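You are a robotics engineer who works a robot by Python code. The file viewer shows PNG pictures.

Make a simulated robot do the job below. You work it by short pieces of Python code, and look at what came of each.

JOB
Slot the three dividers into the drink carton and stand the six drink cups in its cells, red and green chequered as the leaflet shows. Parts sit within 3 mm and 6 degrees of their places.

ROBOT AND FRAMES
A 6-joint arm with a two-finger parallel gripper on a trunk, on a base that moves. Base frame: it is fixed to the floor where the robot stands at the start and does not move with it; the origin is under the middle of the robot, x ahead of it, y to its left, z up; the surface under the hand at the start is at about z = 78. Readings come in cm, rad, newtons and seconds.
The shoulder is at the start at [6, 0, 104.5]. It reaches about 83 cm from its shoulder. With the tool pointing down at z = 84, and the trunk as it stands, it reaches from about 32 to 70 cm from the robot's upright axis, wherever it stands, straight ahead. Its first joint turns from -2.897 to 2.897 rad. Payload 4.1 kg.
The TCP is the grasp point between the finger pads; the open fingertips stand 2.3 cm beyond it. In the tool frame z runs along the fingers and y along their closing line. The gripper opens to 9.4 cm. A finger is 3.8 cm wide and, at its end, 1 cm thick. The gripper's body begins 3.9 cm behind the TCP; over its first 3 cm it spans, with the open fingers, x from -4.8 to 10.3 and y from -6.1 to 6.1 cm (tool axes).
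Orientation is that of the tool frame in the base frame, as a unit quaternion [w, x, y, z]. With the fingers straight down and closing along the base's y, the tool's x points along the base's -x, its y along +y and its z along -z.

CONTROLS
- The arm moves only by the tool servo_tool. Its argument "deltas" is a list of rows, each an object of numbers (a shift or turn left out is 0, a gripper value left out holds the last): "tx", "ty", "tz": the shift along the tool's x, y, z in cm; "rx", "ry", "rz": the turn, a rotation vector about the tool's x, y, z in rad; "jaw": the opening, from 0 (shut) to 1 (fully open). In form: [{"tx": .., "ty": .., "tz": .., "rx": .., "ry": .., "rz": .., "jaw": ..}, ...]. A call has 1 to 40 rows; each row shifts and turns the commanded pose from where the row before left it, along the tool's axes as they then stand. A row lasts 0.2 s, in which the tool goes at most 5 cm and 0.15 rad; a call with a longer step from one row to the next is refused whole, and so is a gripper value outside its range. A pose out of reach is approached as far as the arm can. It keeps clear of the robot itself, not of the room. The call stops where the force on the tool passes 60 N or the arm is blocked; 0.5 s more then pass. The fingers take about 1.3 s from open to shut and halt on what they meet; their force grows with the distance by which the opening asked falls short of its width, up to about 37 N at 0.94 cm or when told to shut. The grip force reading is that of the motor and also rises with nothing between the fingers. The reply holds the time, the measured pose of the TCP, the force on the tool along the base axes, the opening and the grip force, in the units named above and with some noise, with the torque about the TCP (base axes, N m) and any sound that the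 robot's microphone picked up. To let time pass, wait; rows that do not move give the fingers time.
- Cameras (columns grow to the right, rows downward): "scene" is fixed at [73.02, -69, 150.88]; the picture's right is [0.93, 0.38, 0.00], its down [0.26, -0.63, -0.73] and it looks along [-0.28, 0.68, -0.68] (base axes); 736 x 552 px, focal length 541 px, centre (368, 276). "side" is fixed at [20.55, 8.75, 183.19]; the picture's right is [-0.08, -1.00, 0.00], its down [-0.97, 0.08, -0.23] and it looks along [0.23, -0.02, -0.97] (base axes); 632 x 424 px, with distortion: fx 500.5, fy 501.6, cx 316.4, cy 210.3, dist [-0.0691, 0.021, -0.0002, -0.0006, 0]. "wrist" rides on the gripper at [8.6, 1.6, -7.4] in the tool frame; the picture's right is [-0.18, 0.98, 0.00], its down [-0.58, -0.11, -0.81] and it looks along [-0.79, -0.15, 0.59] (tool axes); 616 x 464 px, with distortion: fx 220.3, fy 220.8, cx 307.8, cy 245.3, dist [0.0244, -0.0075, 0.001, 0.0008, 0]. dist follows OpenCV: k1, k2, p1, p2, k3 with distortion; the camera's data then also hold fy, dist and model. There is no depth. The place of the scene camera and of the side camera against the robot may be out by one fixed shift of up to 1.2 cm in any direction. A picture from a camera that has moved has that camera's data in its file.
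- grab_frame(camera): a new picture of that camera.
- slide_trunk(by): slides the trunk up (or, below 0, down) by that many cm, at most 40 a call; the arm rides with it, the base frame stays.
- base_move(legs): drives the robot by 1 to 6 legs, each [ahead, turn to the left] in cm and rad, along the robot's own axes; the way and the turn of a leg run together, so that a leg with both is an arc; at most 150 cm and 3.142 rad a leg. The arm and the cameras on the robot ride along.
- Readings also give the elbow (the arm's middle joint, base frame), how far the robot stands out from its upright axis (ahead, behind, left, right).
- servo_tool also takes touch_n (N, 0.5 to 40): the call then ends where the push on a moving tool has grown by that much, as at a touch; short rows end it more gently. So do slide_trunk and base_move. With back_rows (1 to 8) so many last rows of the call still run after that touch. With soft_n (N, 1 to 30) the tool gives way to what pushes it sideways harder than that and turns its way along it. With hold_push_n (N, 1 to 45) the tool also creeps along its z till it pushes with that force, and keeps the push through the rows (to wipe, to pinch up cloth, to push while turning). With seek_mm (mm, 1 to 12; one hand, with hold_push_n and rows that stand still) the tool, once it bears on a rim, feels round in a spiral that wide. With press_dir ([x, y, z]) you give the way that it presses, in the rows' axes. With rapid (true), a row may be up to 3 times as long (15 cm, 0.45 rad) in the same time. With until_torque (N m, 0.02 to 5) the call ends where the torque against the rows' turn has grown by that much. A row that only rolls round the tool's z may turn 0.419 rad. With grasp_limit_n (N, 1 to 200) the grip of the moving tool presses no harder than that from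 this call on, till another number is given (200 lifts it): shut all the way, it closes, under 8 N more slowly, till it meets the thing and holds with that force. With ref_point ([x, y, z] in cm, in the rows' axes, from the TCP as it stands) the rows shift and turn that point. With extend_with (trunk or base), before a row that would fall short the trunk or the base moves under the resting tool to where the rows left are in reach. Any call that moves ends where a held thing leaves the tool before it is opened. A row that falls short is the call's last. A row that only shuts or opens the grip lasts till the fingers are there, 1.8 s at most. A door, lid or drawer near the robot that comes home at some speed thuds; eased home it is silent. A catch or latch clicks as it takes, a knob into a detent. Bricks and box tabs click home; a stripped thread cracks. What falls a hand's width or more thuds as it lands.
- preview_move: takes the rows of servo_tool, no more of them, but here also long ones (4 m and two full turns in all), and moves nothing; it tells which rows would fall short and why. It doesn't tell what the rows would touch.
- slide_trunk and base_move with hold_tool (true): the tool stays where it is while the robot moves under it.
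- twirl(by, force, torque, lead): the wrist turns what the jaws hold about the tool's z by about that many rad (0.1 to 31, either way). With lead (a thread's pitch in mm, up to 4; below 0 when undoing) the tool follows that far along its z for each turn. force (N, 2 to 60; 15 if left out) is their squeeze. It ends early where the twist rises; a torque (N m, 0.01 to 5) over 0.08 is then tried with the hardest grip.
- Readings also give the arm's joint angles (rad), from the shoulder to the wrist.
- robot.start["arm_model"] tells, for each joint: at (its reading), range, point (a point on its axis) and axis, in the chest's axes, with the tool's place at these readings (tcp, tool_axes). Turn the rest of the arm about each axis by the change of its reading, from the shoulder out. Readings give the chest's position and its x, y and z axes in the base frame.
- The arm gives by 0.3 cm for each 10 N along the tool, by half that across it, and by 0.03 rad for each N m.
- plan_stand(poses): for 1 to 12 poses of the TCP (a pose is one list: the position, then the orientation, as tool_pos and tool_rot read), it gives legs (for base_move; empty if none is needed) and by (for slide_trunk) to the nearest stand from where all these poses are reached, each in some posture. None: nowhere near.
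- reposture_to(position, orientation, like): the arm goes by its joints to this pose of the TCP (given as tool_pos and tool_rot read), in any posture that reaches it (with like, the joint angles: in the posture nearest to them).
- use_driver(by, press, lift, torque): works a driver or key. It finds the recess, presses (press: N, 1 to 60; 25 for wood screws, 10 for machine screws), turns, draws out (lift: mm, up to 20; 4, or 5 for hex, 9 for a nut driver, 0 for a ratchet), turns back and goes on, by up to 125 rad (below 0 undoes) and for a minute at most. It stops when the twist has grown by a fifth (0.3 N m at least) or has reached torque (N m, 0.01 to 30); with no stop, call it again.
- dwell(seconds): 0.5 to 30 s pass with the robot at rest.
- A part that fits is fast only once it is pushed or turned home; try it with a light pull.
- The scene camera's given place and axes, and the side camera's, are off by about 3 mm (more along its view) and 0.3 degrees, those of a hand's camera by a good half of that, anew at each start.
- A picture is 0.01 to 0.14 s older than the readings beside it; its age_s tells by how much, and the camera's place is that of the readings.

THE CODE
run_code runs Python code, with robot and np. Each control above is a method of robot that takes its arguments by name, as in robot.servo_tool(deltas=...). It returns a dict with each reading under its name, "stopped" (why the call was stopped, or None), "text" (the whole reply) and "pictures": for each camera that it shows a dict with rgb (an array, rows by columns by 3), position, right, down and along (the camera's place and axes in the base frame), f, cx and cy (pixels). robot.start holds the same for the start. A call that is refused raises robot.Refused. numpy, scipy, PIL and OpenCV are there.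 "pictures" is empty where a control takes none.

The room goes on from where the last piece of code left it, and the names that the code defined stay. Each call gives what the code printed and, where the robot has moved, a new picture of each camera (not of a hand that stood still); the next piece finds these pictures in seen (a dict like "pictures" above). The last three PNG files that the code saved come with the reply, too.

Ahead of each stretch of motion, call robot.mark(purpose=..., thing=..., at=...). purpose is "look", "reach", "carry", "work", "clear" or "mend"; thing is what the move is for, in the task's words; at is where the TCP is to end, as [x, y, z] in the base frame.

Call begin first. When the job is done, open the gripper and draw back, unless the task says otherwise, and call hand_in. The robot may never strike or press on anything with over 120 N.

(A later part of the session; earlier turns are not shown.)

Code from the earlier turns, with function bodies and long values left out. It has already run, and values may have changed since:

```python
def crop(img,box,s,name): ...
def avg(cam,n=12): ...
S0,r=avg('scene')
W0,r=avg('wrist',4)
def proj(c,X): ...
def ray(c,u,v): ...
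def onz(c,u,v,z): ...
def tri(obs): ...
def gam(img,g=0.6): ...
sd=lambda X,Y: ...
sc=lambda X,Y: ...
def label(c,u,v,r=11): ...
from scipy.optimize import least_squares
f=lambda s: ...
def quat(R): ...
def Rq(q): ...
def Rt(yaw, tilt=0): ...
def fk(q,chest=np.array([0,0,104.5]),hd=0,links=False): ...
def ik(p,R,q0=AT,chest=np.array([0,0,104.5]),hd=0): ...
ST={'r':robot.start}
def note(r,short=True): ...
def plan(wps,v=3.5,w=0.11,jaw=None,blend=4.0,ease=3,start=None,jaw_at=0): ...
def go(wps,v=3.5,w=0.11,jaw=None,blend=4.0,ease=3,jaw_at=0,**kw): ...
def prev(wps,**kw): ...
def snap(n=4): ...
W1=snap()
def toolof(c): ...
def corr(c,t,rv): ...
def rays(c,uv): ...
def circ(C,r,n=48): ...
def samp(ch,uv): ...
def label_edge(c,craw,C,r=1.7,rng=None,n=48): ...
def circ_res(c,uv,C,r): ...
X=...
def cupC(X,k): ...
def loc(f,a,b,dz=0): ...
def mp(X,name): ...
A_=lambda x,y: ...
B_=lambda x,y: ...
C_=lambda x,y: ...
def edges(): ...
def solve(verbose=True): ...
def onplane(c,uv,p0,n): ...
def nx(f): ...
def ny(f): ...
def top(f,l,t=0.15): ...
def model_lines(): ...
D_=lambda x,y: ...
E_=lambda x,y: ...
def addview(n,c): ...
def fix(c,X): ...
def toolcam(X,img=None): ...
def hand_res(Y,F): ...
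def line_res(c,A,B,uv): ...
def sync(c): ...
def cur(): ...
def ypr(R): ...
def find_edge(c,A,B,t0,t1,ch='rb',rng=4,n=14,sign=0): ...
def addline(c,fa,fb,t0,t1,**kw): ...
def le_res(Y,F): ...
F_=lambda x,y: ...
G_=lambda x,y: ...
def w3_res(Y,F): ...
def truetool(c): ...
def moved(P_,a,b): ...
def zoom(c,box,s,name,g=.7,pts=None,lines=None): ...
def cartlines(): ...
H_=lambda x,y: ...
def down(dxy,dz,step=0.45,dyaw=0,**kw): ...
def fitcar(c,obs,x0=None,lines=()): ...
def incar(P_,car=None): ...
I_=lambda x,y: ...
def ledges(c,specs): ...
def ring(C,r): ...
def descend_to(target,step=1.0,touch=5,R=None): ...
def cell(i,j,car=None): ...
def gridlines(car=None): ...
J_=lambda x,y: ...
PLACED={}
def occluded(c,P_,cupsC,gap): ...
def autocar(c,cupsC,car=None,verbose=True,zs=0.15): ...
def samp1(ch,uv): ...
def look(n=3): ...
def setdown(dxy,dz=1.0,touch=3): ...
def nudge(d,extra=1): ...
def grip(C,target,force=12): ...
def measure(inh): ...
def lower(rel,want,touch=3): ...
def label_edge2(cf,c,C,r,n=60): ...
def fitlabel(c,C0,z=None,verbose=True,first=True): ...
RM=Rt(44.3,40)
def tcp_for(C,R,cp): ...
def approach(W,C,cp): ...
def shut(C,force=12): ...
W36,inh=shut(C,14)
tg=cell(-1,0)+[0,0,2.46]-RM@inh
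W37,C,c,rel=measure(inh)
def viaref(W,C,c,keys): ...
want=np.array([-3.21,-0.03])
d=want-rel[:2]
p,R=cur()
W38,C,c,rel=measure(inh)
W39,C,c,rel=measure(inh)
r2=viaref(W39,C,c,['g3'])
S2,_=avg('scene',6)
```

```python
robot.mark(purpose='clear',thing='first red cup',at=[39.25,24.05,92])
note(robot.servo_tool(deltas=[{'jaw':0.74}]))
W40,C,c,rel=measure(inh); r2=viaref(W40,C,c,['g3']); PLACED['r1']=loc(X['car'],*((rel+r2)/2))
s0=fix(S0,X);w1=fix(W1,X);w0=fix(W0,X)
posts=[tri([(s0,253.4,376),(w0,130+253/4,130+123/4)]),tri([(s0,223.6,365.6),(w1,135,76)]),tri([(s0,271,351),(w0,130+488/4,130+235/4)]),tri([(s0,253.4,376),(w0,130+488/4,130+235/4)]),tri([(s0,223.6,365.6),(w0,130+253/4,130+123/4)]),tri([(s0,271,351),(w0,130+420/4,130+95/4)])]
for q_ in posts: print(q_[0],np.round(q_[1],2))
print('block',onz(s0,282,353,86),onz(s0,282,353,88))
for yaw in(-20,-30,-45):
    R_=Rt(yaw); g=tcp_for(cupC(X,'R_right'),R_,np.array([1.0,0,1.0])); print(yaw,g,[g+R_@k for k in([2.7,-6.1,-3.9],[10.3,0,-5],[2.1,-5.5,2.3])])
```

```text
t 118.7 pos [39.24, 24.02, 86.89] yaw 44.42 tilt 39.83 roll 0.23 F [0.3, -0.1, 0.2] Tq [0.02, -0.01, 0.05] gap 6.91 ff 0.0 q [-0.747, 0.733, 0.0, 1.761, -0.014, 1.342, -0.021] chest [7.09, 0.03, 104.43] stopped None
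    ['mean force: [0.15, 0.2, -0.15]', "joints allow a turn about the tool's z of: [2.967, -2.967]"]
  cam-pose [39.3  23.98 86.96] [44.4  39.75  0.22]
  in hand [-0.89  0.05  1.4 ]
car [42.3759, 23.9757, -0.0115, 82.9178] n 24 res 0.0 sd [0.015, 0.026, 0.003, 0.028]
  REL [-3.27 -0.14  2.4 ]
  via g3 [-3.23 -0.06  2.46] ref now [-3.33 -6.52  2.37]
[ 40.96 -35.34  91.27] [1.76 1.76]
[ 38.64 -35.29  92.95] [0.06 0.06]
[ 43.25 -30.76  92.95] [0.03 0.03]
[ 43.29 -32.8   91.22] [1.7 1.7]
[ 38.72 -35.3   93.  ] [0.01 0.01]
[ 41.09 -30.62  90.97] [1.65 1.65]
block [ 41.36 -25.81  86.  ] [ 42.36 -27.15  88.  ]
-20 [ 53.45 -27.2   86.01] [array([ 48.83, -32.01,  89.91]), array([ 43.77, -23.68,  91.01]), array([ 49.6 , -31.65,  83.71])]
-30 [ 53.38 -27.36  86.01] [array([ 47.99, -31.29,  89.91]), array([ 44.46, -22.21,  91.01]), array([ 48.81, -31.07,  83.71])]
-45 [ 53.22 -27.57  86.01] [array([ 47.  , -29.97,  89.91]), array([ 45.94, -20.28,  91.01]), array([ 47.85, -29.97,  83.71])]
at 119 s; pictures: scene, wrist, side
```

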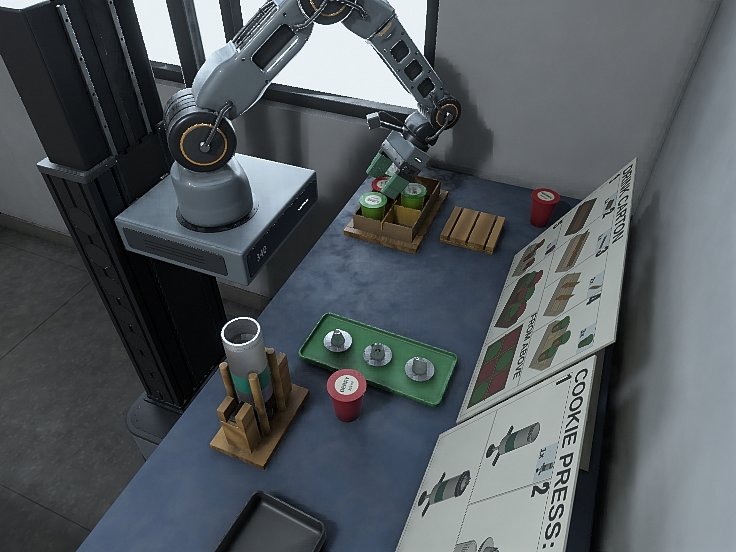

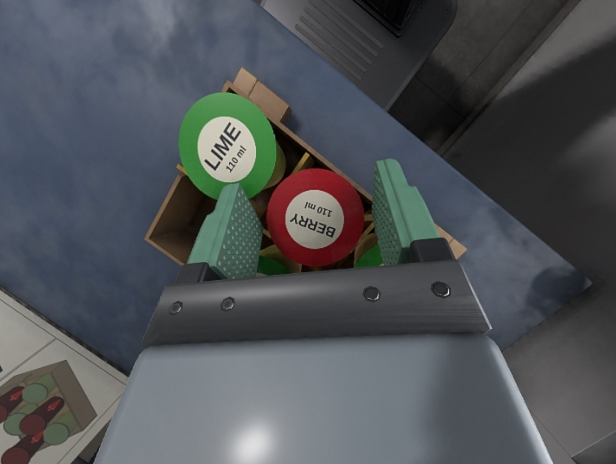

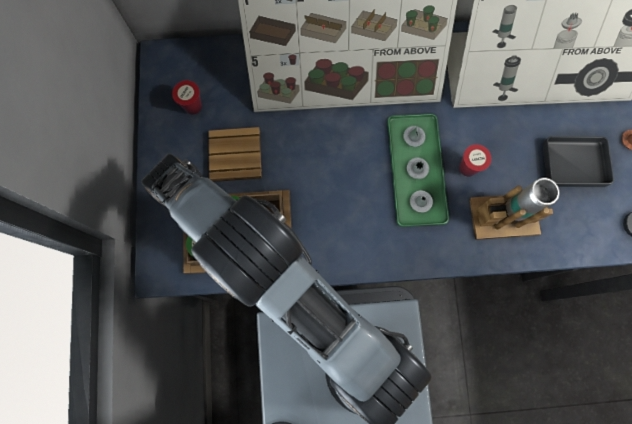

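```python
RR_=Rt(-30); cpR=np.array([1.0,0,1.0])
g=tcp_for(cupC(X,'R_right'),RR_,cpR)
robot.mark(purpose='reach',thing='second red cup',at=[float(v) for v in g])
p,R=cur()
go([(p+[0,0,6.5],RM),(g+[0,0,7.5],RR_),(g+[0,0,3],RR_)],v=3.6,w=0.12,blend=[2.0,2.5,0],jaw=0.85,jaw_at=5)
W41=look()
C=fitlabel(W41,cupC(X,'R_right'))
zoom(fix(W41,X),(130,0,616,300),2,'a.png',lines=[ring(C,2.9)])
S4,_=avg('scene',6);D4,_=avg('side',6)
cD=autocar(D4,list(PLACED.values()),zs=0.02)
for k,P_ in PLACED.items(): print(k,incar(P_),incar(fitlabel(D4,P_,z=85.38,verbose=False),cD),incar(fitlabel(S4,P_,z=85.38,verbose=False)))
zoom(fix(D4,X),(175,180,305,280),10,'b.png',lines=gridlines(cD)[:2])
```

```text
t 123.5 pos [53.32, -27.05, 89.25] yaw -30.02 tilt -0.03 roll -0.11 F [1.1, -1.2, -0.6] Tq [-0.01, -0.01, 0.0] gap 8.03 ff 0.0 q [0.593, 0.639, 0.0, 1.689, -0.003, 0.812, -0.066] chest [7.09, 0.02, 104.43] stopped None
    ["joints allow a turn about the tool's z of: [2.967, -2.793]"]
  cam-pose [ 53.28 -27.03  89.25] [-30.05  -0.09  -0.2 ]
label [ 52.52 -26.85  85.13] 60 res 0.05
car [42.2178, 23.9285, -0.01, 82.9209] n 74 res 0.15 sd [0.017, 0.019, 0.002, 0.01]
g1 [-3.17  6.37  2.45] [-3.13  6.43  2.46] [-3.24  6.37  2.46]
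g2 [3.14 0.01 2.46] [3.24 0.08 2.46] [3.11 0.06 2.46]
g3 [-3.29 -6.44  2.44] [-3.26 -6.43  2.46] [-3.37 -6.45  2.46]
r1 [-3.25 -0.1   2.43] [-3.19 -0.04  2.46] [-3.3  -0.09  2.46]
at 124 s; pictures: scene, wrist, side, a.png, b.png
```

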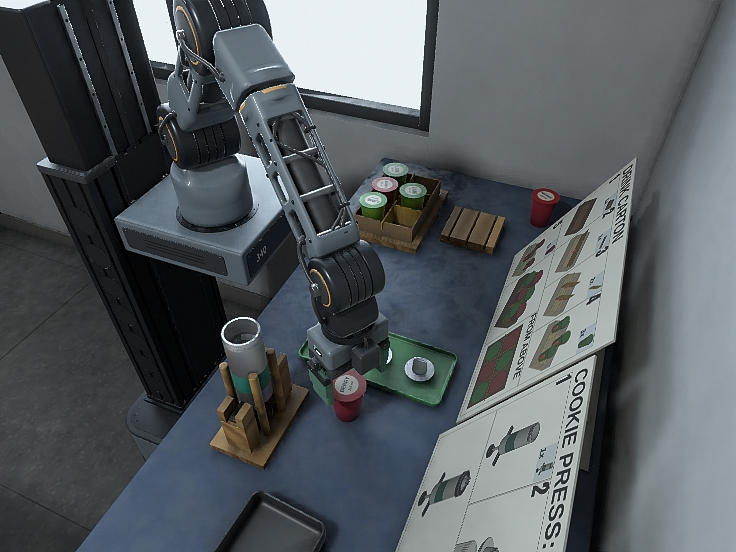

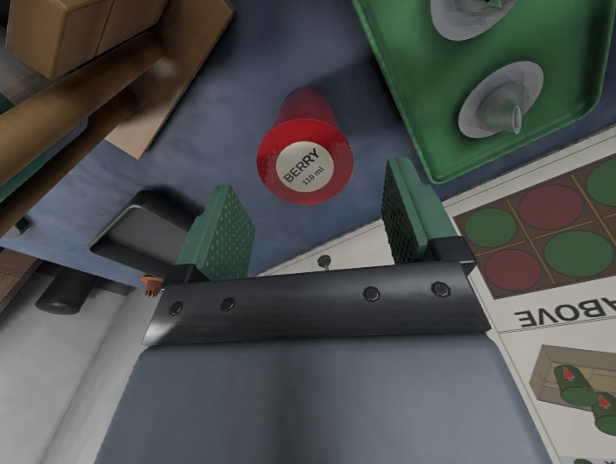

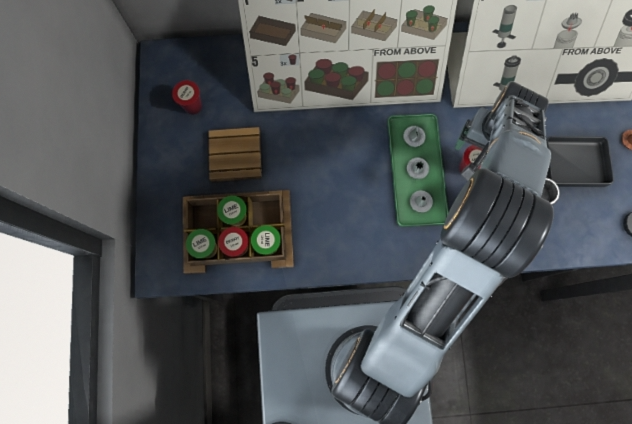

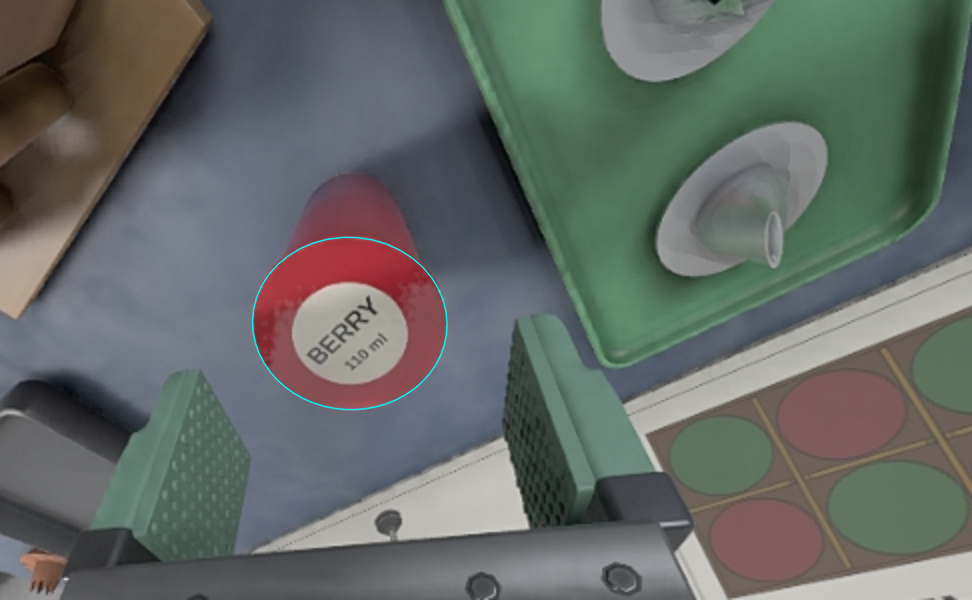

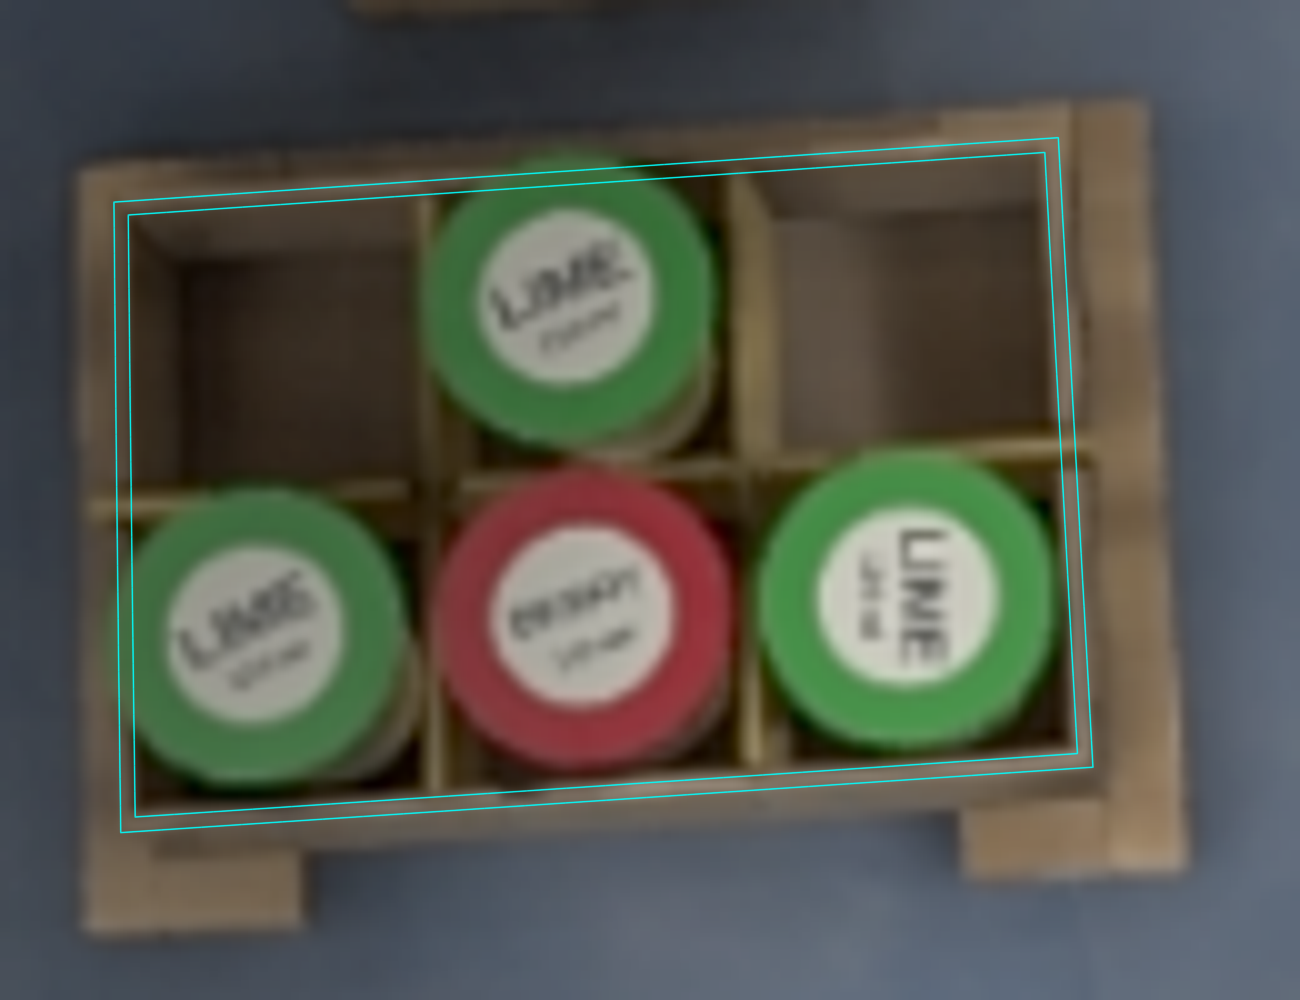

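```python
W42,C,k=approach(W41,C,cpR)
assert abs(k[0]-1.0)<0.25 and abs(k[1])<0.35 and abs(k[2]-1.0)<0.3
W43,inh=shut(C,14)
RP=Rt(-45.7)
tg=cell(1,-1)+[0,0,2.46]-RP@inh
robot.mark(purpose='carry',thing='second red cup',at=[float(v) for v in tg])
p,R=cur()
go([(p+[0,0,8.5],RR_),(tg+[0,0,8.3],RP),(tg+[0,0,5.4],RP)],v=3.2,blend=[2.0,1.5,0],ease=4)
W44,C,c,rel=measure(inh)
zoom(fix(W44,X),(100,0,616,300),3,'a.png',lines=gridlines(c)+[ring(C,2.9)])
```

```text
t 125.2 pos [53.53, -27.45, 85.82] yaw -30.02 tilt 0.08 roll -0.14 F [-0.1, 0.0, -0.5] Tq [-0.02, -0.01, -0.01] gap 8.03 ff 0.0 q [0.599, 0.716, 0.0, 1.677, -0.003, 0.749, -0.072] chest [7.1, 0.01, 104.43] stopped None
    ["joints allow a turn about the tool's z of: [2.967, -2.793]"]
  cam-pose [ 53.53 -27.25  85.83] [-29.97   0.02  -0.19]
label [ 52.65 -26.67  85.11] 60 res 0.05
rim in tool [1.05 0.06 0.83]
t 128.1 pos [53.49, -27.41, 85.85] yaw -30.02 tilt 0.08 roll -0.14 F [-0.2, 0.3, 0.0] Tq [0.03, -0.01, -0.01] gap 5.69 ff 11.5 q [0.597, 0.714, 0.0, 1.679, -0.005, 0.747, -0.07] chest [7.09, 0.01, 104.43] stopped None
    ['mean force: [0.18, 0.0, 0.01]', "joints allow a turn about the tool's z of: [2.967, -2.793]"]
  cam-pose [ 53.43 -27.4   85.77] [-30.    -0.08  -0.13]
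label [ 52.58 -26.9   85.01] 60 res 0.05
in hand [0.99 0.01 0.76]
t 132.8 pos [46.13, 16.67, 91.8] yaw -45.54 tilt 0.19 roll 0.17 F [0.6, 0.8, -0.6] Tq [-0.02, 0.02, 0.0] gap 5.69 ff 10.8 q [-0.463, 0.304, 0.0, 2.15, 0.007, 0.686, 1.253] chest [7.1, 0.03, 104.43] stopped None
    ["joints allow a turn about the tool's z of: [1.745, -4.189]"]
  cam-pose [46.13 16.67 91.77] [-45.59   0.24   0.02]
  in hand [0.97 0.01 0.77]
car [42.3475, 23.9453, -0.0122, 82.9488] n 15 res 0.02 sd [0.026, 0.036, 0.004, 0.047]
  REL [ 3.19 -6.53  8.06]
at 133 s; pictures: scene, wrist, side, a.png
```

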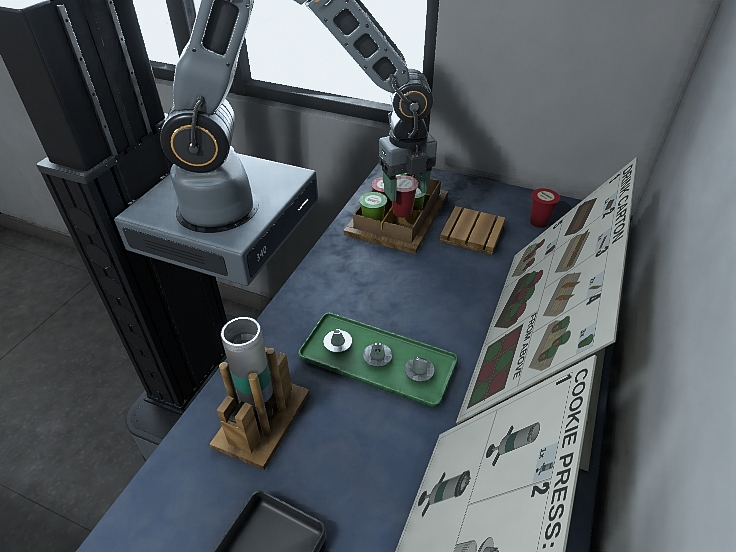

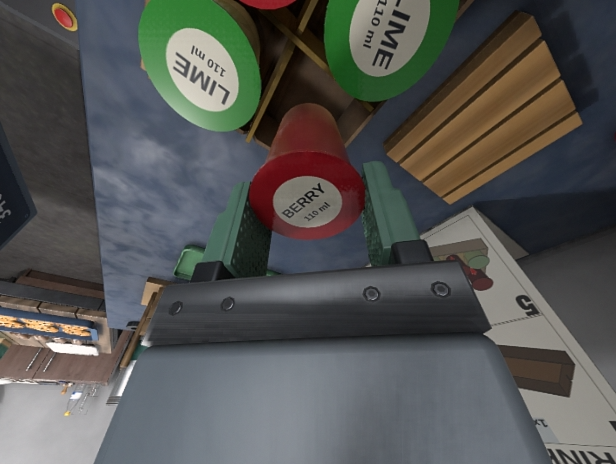

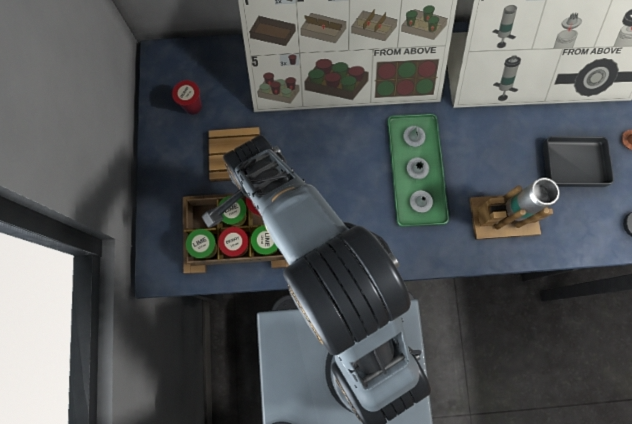

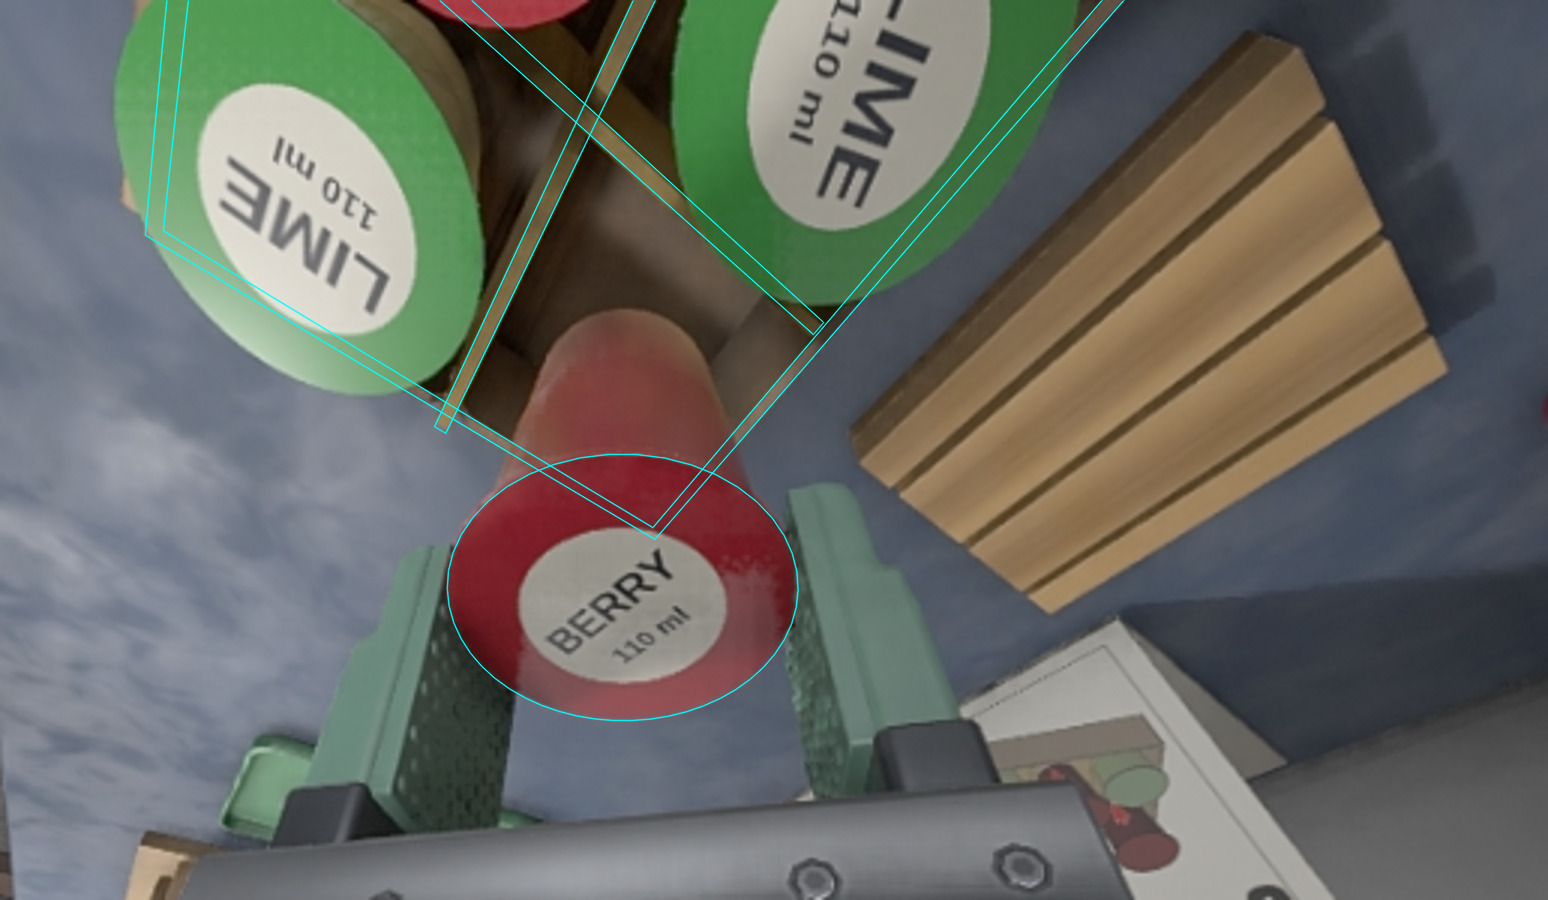

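```python
for k,v_ in {'g1':(-3.16,6.39),'g2':(3.18,0.05),'g3':(-3.28,-6.44),'r1':(-3.23,-0.08)}.items(): PLACED[k]=loc(X['car'],*v_,2.46)
def viaref2(W,C,keys):
    cf=fix(W,X); off=np.zeros(3); E={}
    for k in keys:
        G=fitlabel(W,PLACED[k],verbose=False); E[k]=label_edge2(cf,W,G,X['rl'][0])
    s=least_squares(lambda o:np.concatenate([circ_res(cf,E[k],PLACED[k]+o,X['rl'][0]) for k in keys]),off,loss='soft_l1',f_scale=0.3)
    rel=incar(C-s.x); print('  via',keys,rel,'off',s.x,[len(E[k]) for k in keys],'res',round(float(np.median(np.abs(s.fun))),2)); return rel
r2=viaref2(W44,C,['g2','g3'])
assert np.linalg.norm(r2-rel)<0.25
lower((rel+r2)/2,[3.19,-6.39])
W45,C,c,rel=measure(inh); r2=viaref2(W45,C,['g2','g3'])
zoom(fix(W45,X),(60,0,616,300),3,'a.png',lines=gridlines(c)+[ring(C,2.9)])
```

```text
via ['g2', 'g3'] [ 3.27 -6.49  8.07] off [-0.06 -0.05  0.02] [39, 60] res 0.12
t 136.4 pos [46.01, 16.91, 86.11] yaw -45.54 tilt 0.19 roll 0.17 F [0.3, 0.1, 0.8] Tq [-0.02, 0.01, 0.0] gap 5.69 ff 11.0 q [-0.469, 0.449, 0.0, 2.164, 0.009, 0.527, 1.258] chest [7.09, 0.03, 104.43] stopped stopped in row 11: the force on the tool changed by as much as was asked; the commanded pose now lies on the row's line, as far along as the tool got
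    ["joints allow a turn about the tool's z of: [1.745, -4.189]", "stopped in row 11: the force on the tool changed by as much as was asked; the commanded pose now lies on the row's line, as far along as the tool got"]
  cam-pose [45.88 16.99 86.12] [-45.56   0.18   0.07]
  in hand [0.97 0.01 0.76]
car [42.247, 23.9511, -0.012, 82.9504] n 7 res 0.04 sd [0.022, 0.5, 0.004, 0.027]
  REL [ 3.03 -6.23  2.41]
  via ['g2', 'g3'] [ 3.1  -6.32  2.44] off [-0.15  0.1  -0.  ] [53, 47] res 0.16
at 136 s; pictures: scene, wrist, side, a.png
```

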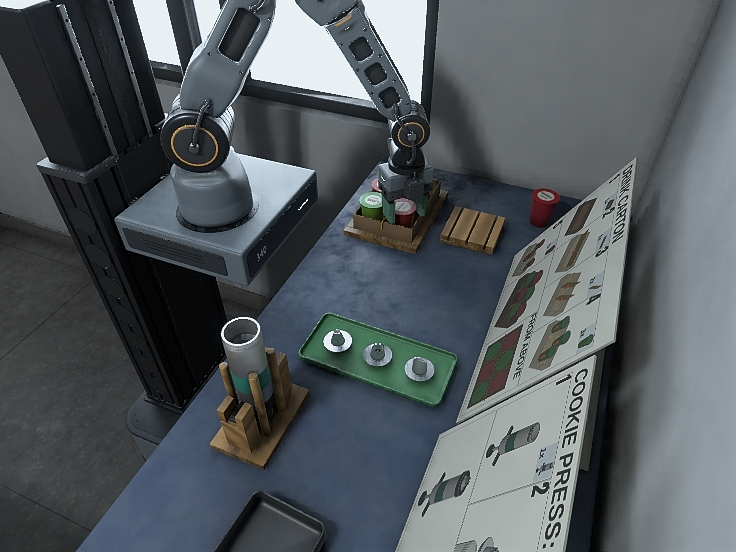

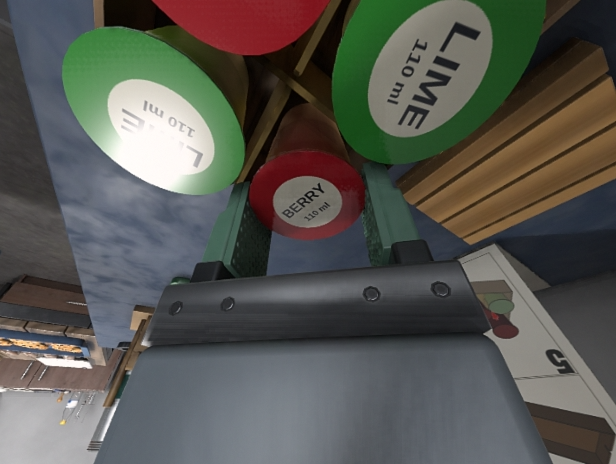

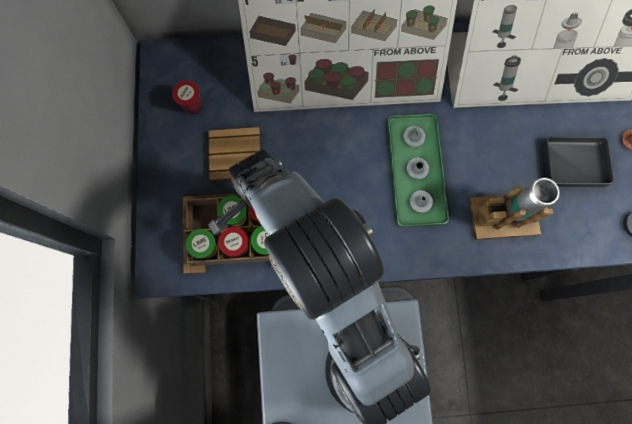

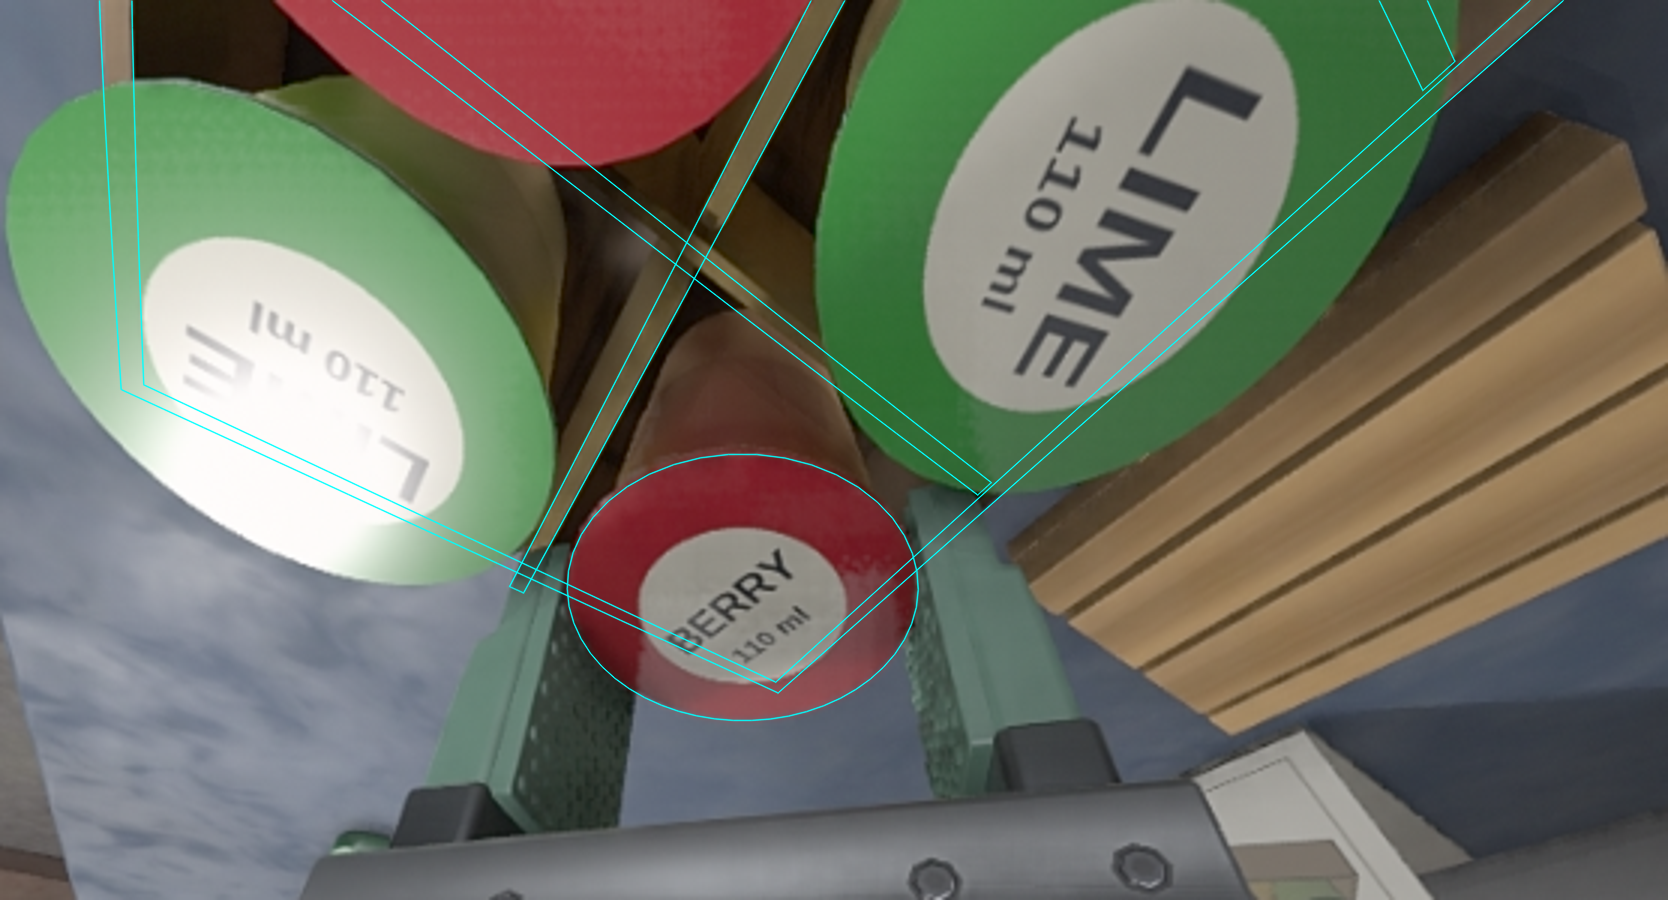

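```python
nudge([0.08,-0.05,0.02],extra=0)
W46,C,c,rel=measure(inh); r2=viaref2(W46,C,['g2','g3'])
if np.hypot(r2[0]-3.22,r2[1]+6.41)<0.14:
    robot.mark(purpose='clear',thing='second red cup',at=[46.1,16.8,92])
    note(robot.servo_tool(deltas=[{'jaw':0.76}]))
    W46,C,c,rel=measure(inh); r2=viaref2(W46,C,['g2','g3']); PLACED['r2']=loc(X['car'],*r2)
ch=np.array([7.1,0,104.43]); q0=np.array(ST['r']['joint angles'])
for yaw,tilt in((30,-20),(35,-25),(44.3,-25),(30,-25)):
    R_=Rt(yaw,tilt); cp=np.array([1.0,0,1.15]); g=tcp_for(cupC(X,'R_far'),R_,cp); tg=tcp_for(cell(1,1)+[0,0,2.46],Rt(44.3,tilt),cp)
    print(yaw,tilt,g,ik(g,R_,q0,ch),ik(g+[0,0,9],R_,q0,ch)[0],ik(tg,Rt(44.3,tilt),q0,ch)[0],'cam box over lid',(R_@(np.array([10.3,0,-3.9])-cp))[2])
```

```text
t 136.7 pos [46.14, 16.91, 86.12] yaw -45.54 tilt 0.30 roll 0.12 F [-0.8, 0.3, 0.9] Tq [0.02, 0.02, -0.01] gap 5.69 ff 11.6 q [-0.466, 0.45, 0.0, 2.161, 0.01, 0.531, 1.253] chest [7.09, 0.02, 104.43] stopped None
    ["joints allow a turn about the tool's z of: [1.745, -4.189]"]
  cam-pose [45.97 16.81 86.05] [-45.5    0.18  -0.02]
  in hand [0.98 0.01 0.76]
car [42.2315, 23.951, -0.0113, 82.9198] n 6 res 0.06 sd [0.026, 0.5, 0.004, 0.075]
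  REL [ 3.14 -6.4   2.38]
  via ['g2', 'g3'] [ 3.22 -6.36  2.45] off [-0.17 -0.04 -0.08] [51, 47] res 0.17
t 137.5 pos [46.14, 16.92, 86.11] yaw -45.54 tilt 0.30 roll 0.12 F [0.1, 0.3, 0.1] Tq [0.01, 0.0, 0.01] gap 7.18 ff 0.2 q [-0.466, 0.45, 0.0, 2.161, 0.009, 0.531, 1.255] chest [7.09, 0.02, 104.43] stopped None
    ['mean force: [-0.42, -0.11, 0.17]', "joints allow a turn about the tool's z of: [1.745, -4.189]"]
  cam-pose [45.97 16.82 86.04] [-45.51   0.17  -0.03]
  in hand [1.01 0.03 0.74]
car [42.2284, 23.9511, -0.0115, 82.9198] n 6 res 0.05 sd [0.026, 0.5, 0.004, 0.075]
  REL [ 3.13 -6.35  2.38]
  via ['g2', 'g3'] [ 3.22 -6.31  2.45] off [-0.17 -0.04 -0.07] [51, 48] res 0.14
30 -20 [72.36 33.1  86.43] (array([-0.51,  1.14,  0.  ,  0.88,  0.01,  0.78, -0.02]), np.float64(4.0317823900144705e-14)) [-0.51  1.02  0.    0.83  0.01  0.94 -0.02] [-0.75  0.5   0.    2.09  0.04  0.2  -0.07] cam box over lid 1.564660402040118
35 -25 [72.23 33.07 86.48] (array([-0.5 ,  1.08,  0.  ,  1.01,  0.08,  0.62, -0.17]), np.float64(9.792348043783078e-14)) [-0.5   0.95  0.    0.98  0.07  0.79 -0.15] [-0.75  0.48  0.    2.15  0.15  0.08 -0.17] cam box over lid 0.6465044903465775
44.3 -25 [72.19 33.12 86.48] (array([-0.48,  1.09,  0.  ,  0.99,  0.2 ,  0.65, -0.43]), np.float64(2.6693375444357755e-14)) [-0.48  0.96  0.    0.96  0.17  0.81 -0.38] [-0.75  0.48  0.    2.15  0.15  0.08 -0.17] cam box over lid 0.6465044903465775
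30 -25 [72.25 33.04 86.48] (array([-0.51,  1.08,  0.  ,  1.01,  0.01,  0.62, -0.02]), np.float64(3.529524303888427e-14)) [-0.51  0.94  0.    0.98  0.01  0.78 -0.02] [-0.75  0.48  0.    2.15  0.15  0.08 -0.17] cam box over lid 0.6465044903465775
at 138 s; pictures: scene, wrist, side
```

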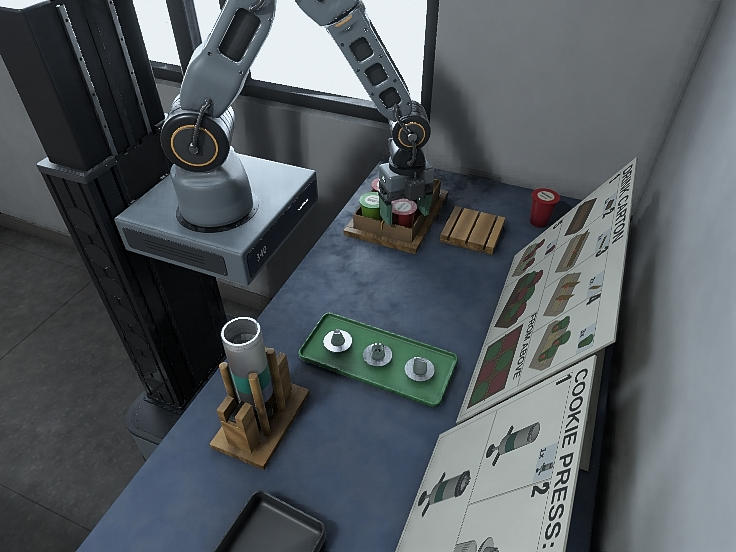

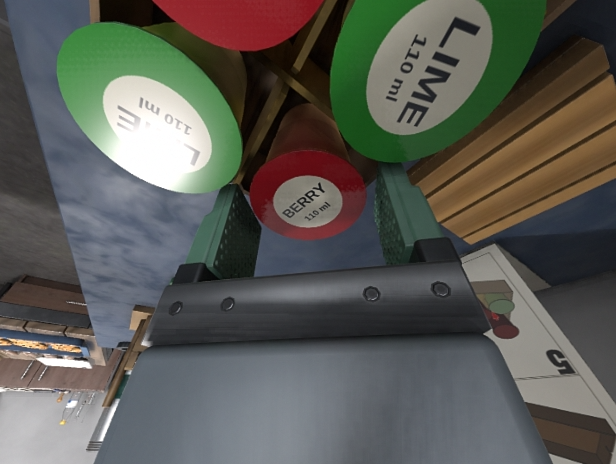

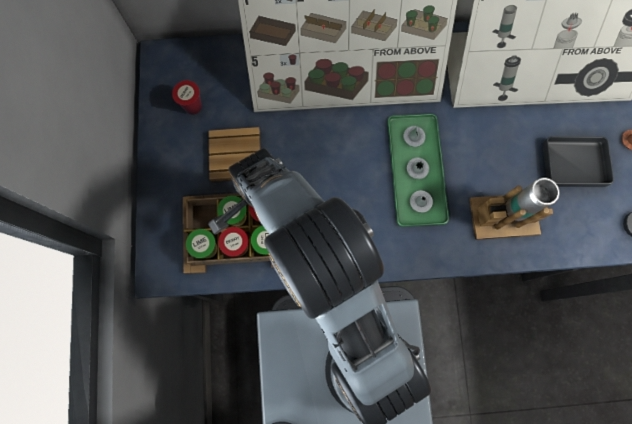

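```python
RF=Rt(30,-15); RG_=Rt(44.3,-15); cpF=np.array([1.0,0,1.15])
g=tcp_for(cupC(X,'R_far'),RF,cpF); tg=tcp_for(cell(1,1)+[0,0,2.46],RG_,cpF)
print(ik(g,RF,q0,ch),ik(g+[0,0,8.5],RF,q0,ch),ik(tg,RG_,q0,ch))
p,R=cur()
wp=[(p+[0,0,6.5],RP),(g+[0,0,6.5],RF),(g+[0,0,3],RF)]
rows,_=plan(wp+[(g,RF),(g+[0,0,8.5],RF),(tg+[0,0,8.3],RG_),(tg,RG_)],v=4.5,w=0.14,blend=0,ease=0); pv=robot.preview_move(deltas=rows)['text'];print(pv)
assert 'every row is in reach' in pv
robot.mark(purpose='reach',thing='third red cup',at=[float(v) for v in g])
go(wp,v=3.2,w=0.12,blend=[1.8,2.0,0],jaw=0.85,jaw_at=5)
W47=look()
C=fitlabel(W47,cupC(X,'R_far'))
zoom(fix(W47,X),(130,0,616,300),2,'a.png',lines=[ring(C,2.9)])
```

```text
(array([-0.51,  1.22,  0.  ,  0.7 ,  0.  ,  0.96, -0.02]), np.float64(3.2155912263592876e-14)) (array([-0.51,  1.12,  0.  ,  0.64,  0.  ,  1.12, -0.02]), np.float64(4.4211691347918527e-11)) (array([-0.75,  0.52,  0.  ,  2.03,  0.02,  0.33, -0.04]), np.float64(2.5465915280915487e-11))
every row is in reach
t 141.6 pos [72.51, 32.9, 89.29] yaw 29.80 tilt -15.08 roll -0.09 F [0.0, -0.2, -0.7] Tq [-0.02, -0.02, 0.03] gap 7.96 ff 0.1 q [-0.503, 1.173, 0.0, 0.707, 0.003, 0.998, -0.019] chest [7.08, 0.03, 104.43] stopped None
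    ["joints allow a turn about the tool's z of: [2.967, -2.967]"]
  cam-pose [72.57 32.9  89.39] [ 29.66 -15.14  -0.03]
label [71.82 32.79 85.09] 60 res 0.05
at 142 s; pictures: scene, wrist, side, a.png
```

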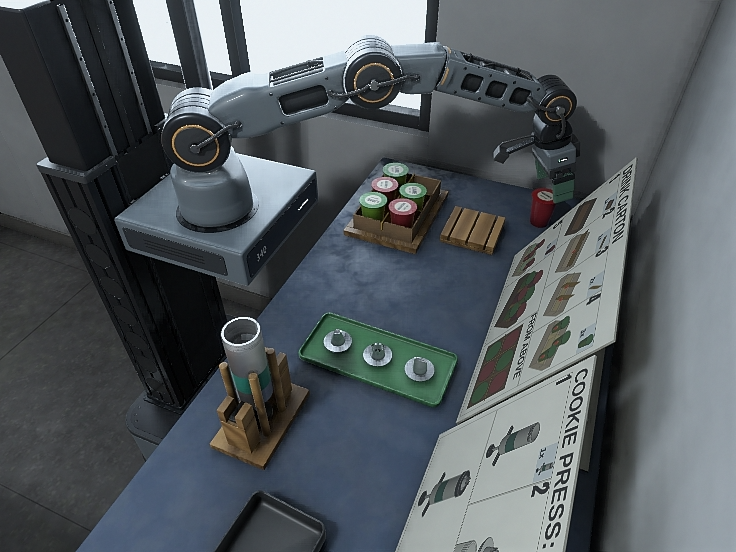

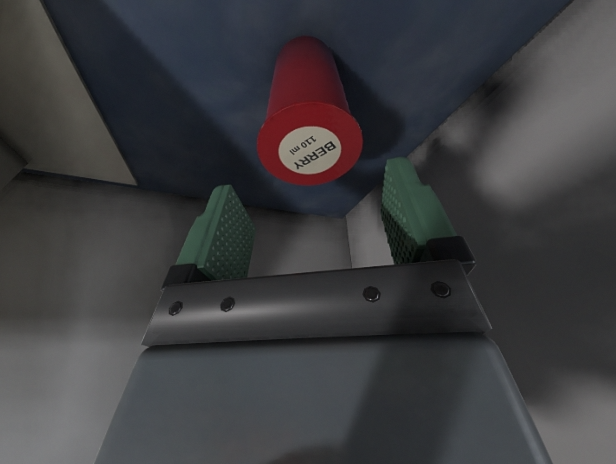

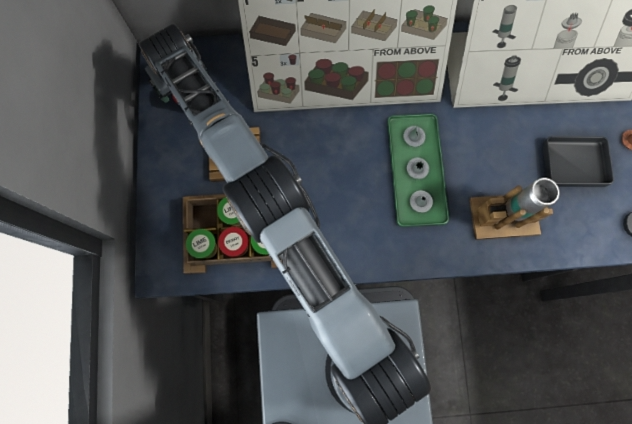

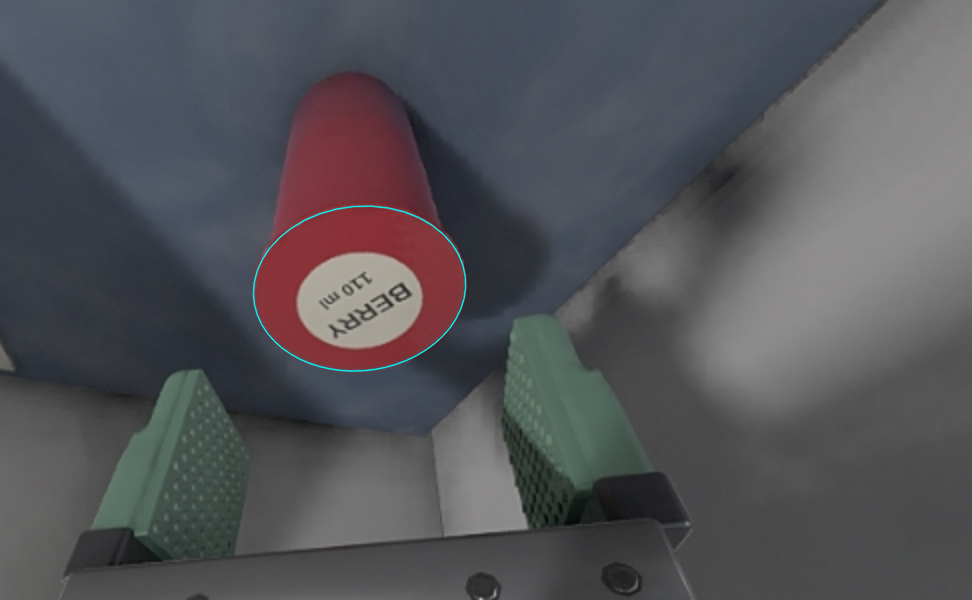

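```python
W48,C,k=approach(W47,C,cpF)
assert abs(k[0]-1.0)<0.25 and abs(k[1])<0.35 and abs(k[2]-1.15)<0.3
W49,inh=shut(C,14)
tg=cell(1,1)+[0,0,2.46]-RG_@inh
robot.mark(purpose='carry',thing='third red cup',at=[float(v) for v in tg])
p,R=cur()
go([(p+[0,0,8.5],RF),(tg+[0,0,8.3],RG_),(tg+[0,0,5.4],RG_)],v=2.8,blend=[2.5,1.5,0],ease=4)
W50,C,c,rel=measure(inh)
zoom(fix(W50,X),(60,0,616,300),3,'a.png',lines=gridlines(c)+[ring(C,2.9),ring(C-[0,0,7],1.9)])
```

```text
t 143.2 pos [72.53, 33.15, 86.22] yaw 29.80 tilt -15.08 roll -0.09 F [0.0, -0.1, 0.6] Tq [0.0, -0.02, 0.02] gap 7.96 ff 0.0 q [-0.506, 1.225, 0.0, 0.703, 0.002, 0.951, -0.014] chest [7.09, 0.03, 104.43] stopped None
    ["joints allow a turn about the tool's z of: [2.967, -2.967]"]
  cam-pose [72.47 33.18 86.17] [ 29.74 -15.08  -0.15]
label [71.82 32.79 84.98] 60 res 0.09
rim in tool [ 1.07 -0.01  1.04]
t 145.9 pos [72.51, 33.12, 86.21] yaw 29.89 tilt -15.05 roll -0.21 F [1.1, 0.7, 0.2] Tq [0.03, -0.03, -0.01] gap 5.75 ff 10.3 q [-0.508, 1.223, 0.0, 0.707, -0.002, 0.949, -0.012] chest [7.09, 0.03, 104.43] stopped None
    ['mean force: [0.14, -0.04, 0.17]', "joints allow a turn about the tool's z of: [2.967, -2.967]"]
  cam-pose [72.45 33.14 86.14] [ 29.75 -15.04  -0.3 ]
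label [71.8  32.77 84.96] 60 res 0.13
in hand [1.04 0.01 0.95]
t 150.0 pos [45.85, 30.81, 92.18] yaw 44.08 tilt -15.15 roll 0.06 F [-0.1, -0.1, -1.5] Tq [-0.01, 0.0, -0.01] gap 5.75 ff 11.2 q [-0.747, 0.391, 0.0, 2.021, 0.016, 0.466, -0.033] chest [7.09, 0.03, 104.43] stopped None
    ["joints allow a turn about the tool's z of: [2.967, -2.967]"]
  cam-pose [46.01 30.78 92.3 ] [ 44.05 -15.16  -0.  ]
  in hand [1.06 0.01 0.92]
car [42.348, 23.863, -0.0119, 82.9699] n 10 res 0.03 sd [0.043, 0.039, 0.005, 0.059]
  REL [3.02 6.42 8.16]
at 150 s; pictures: scene, wrist, side, a.png
```

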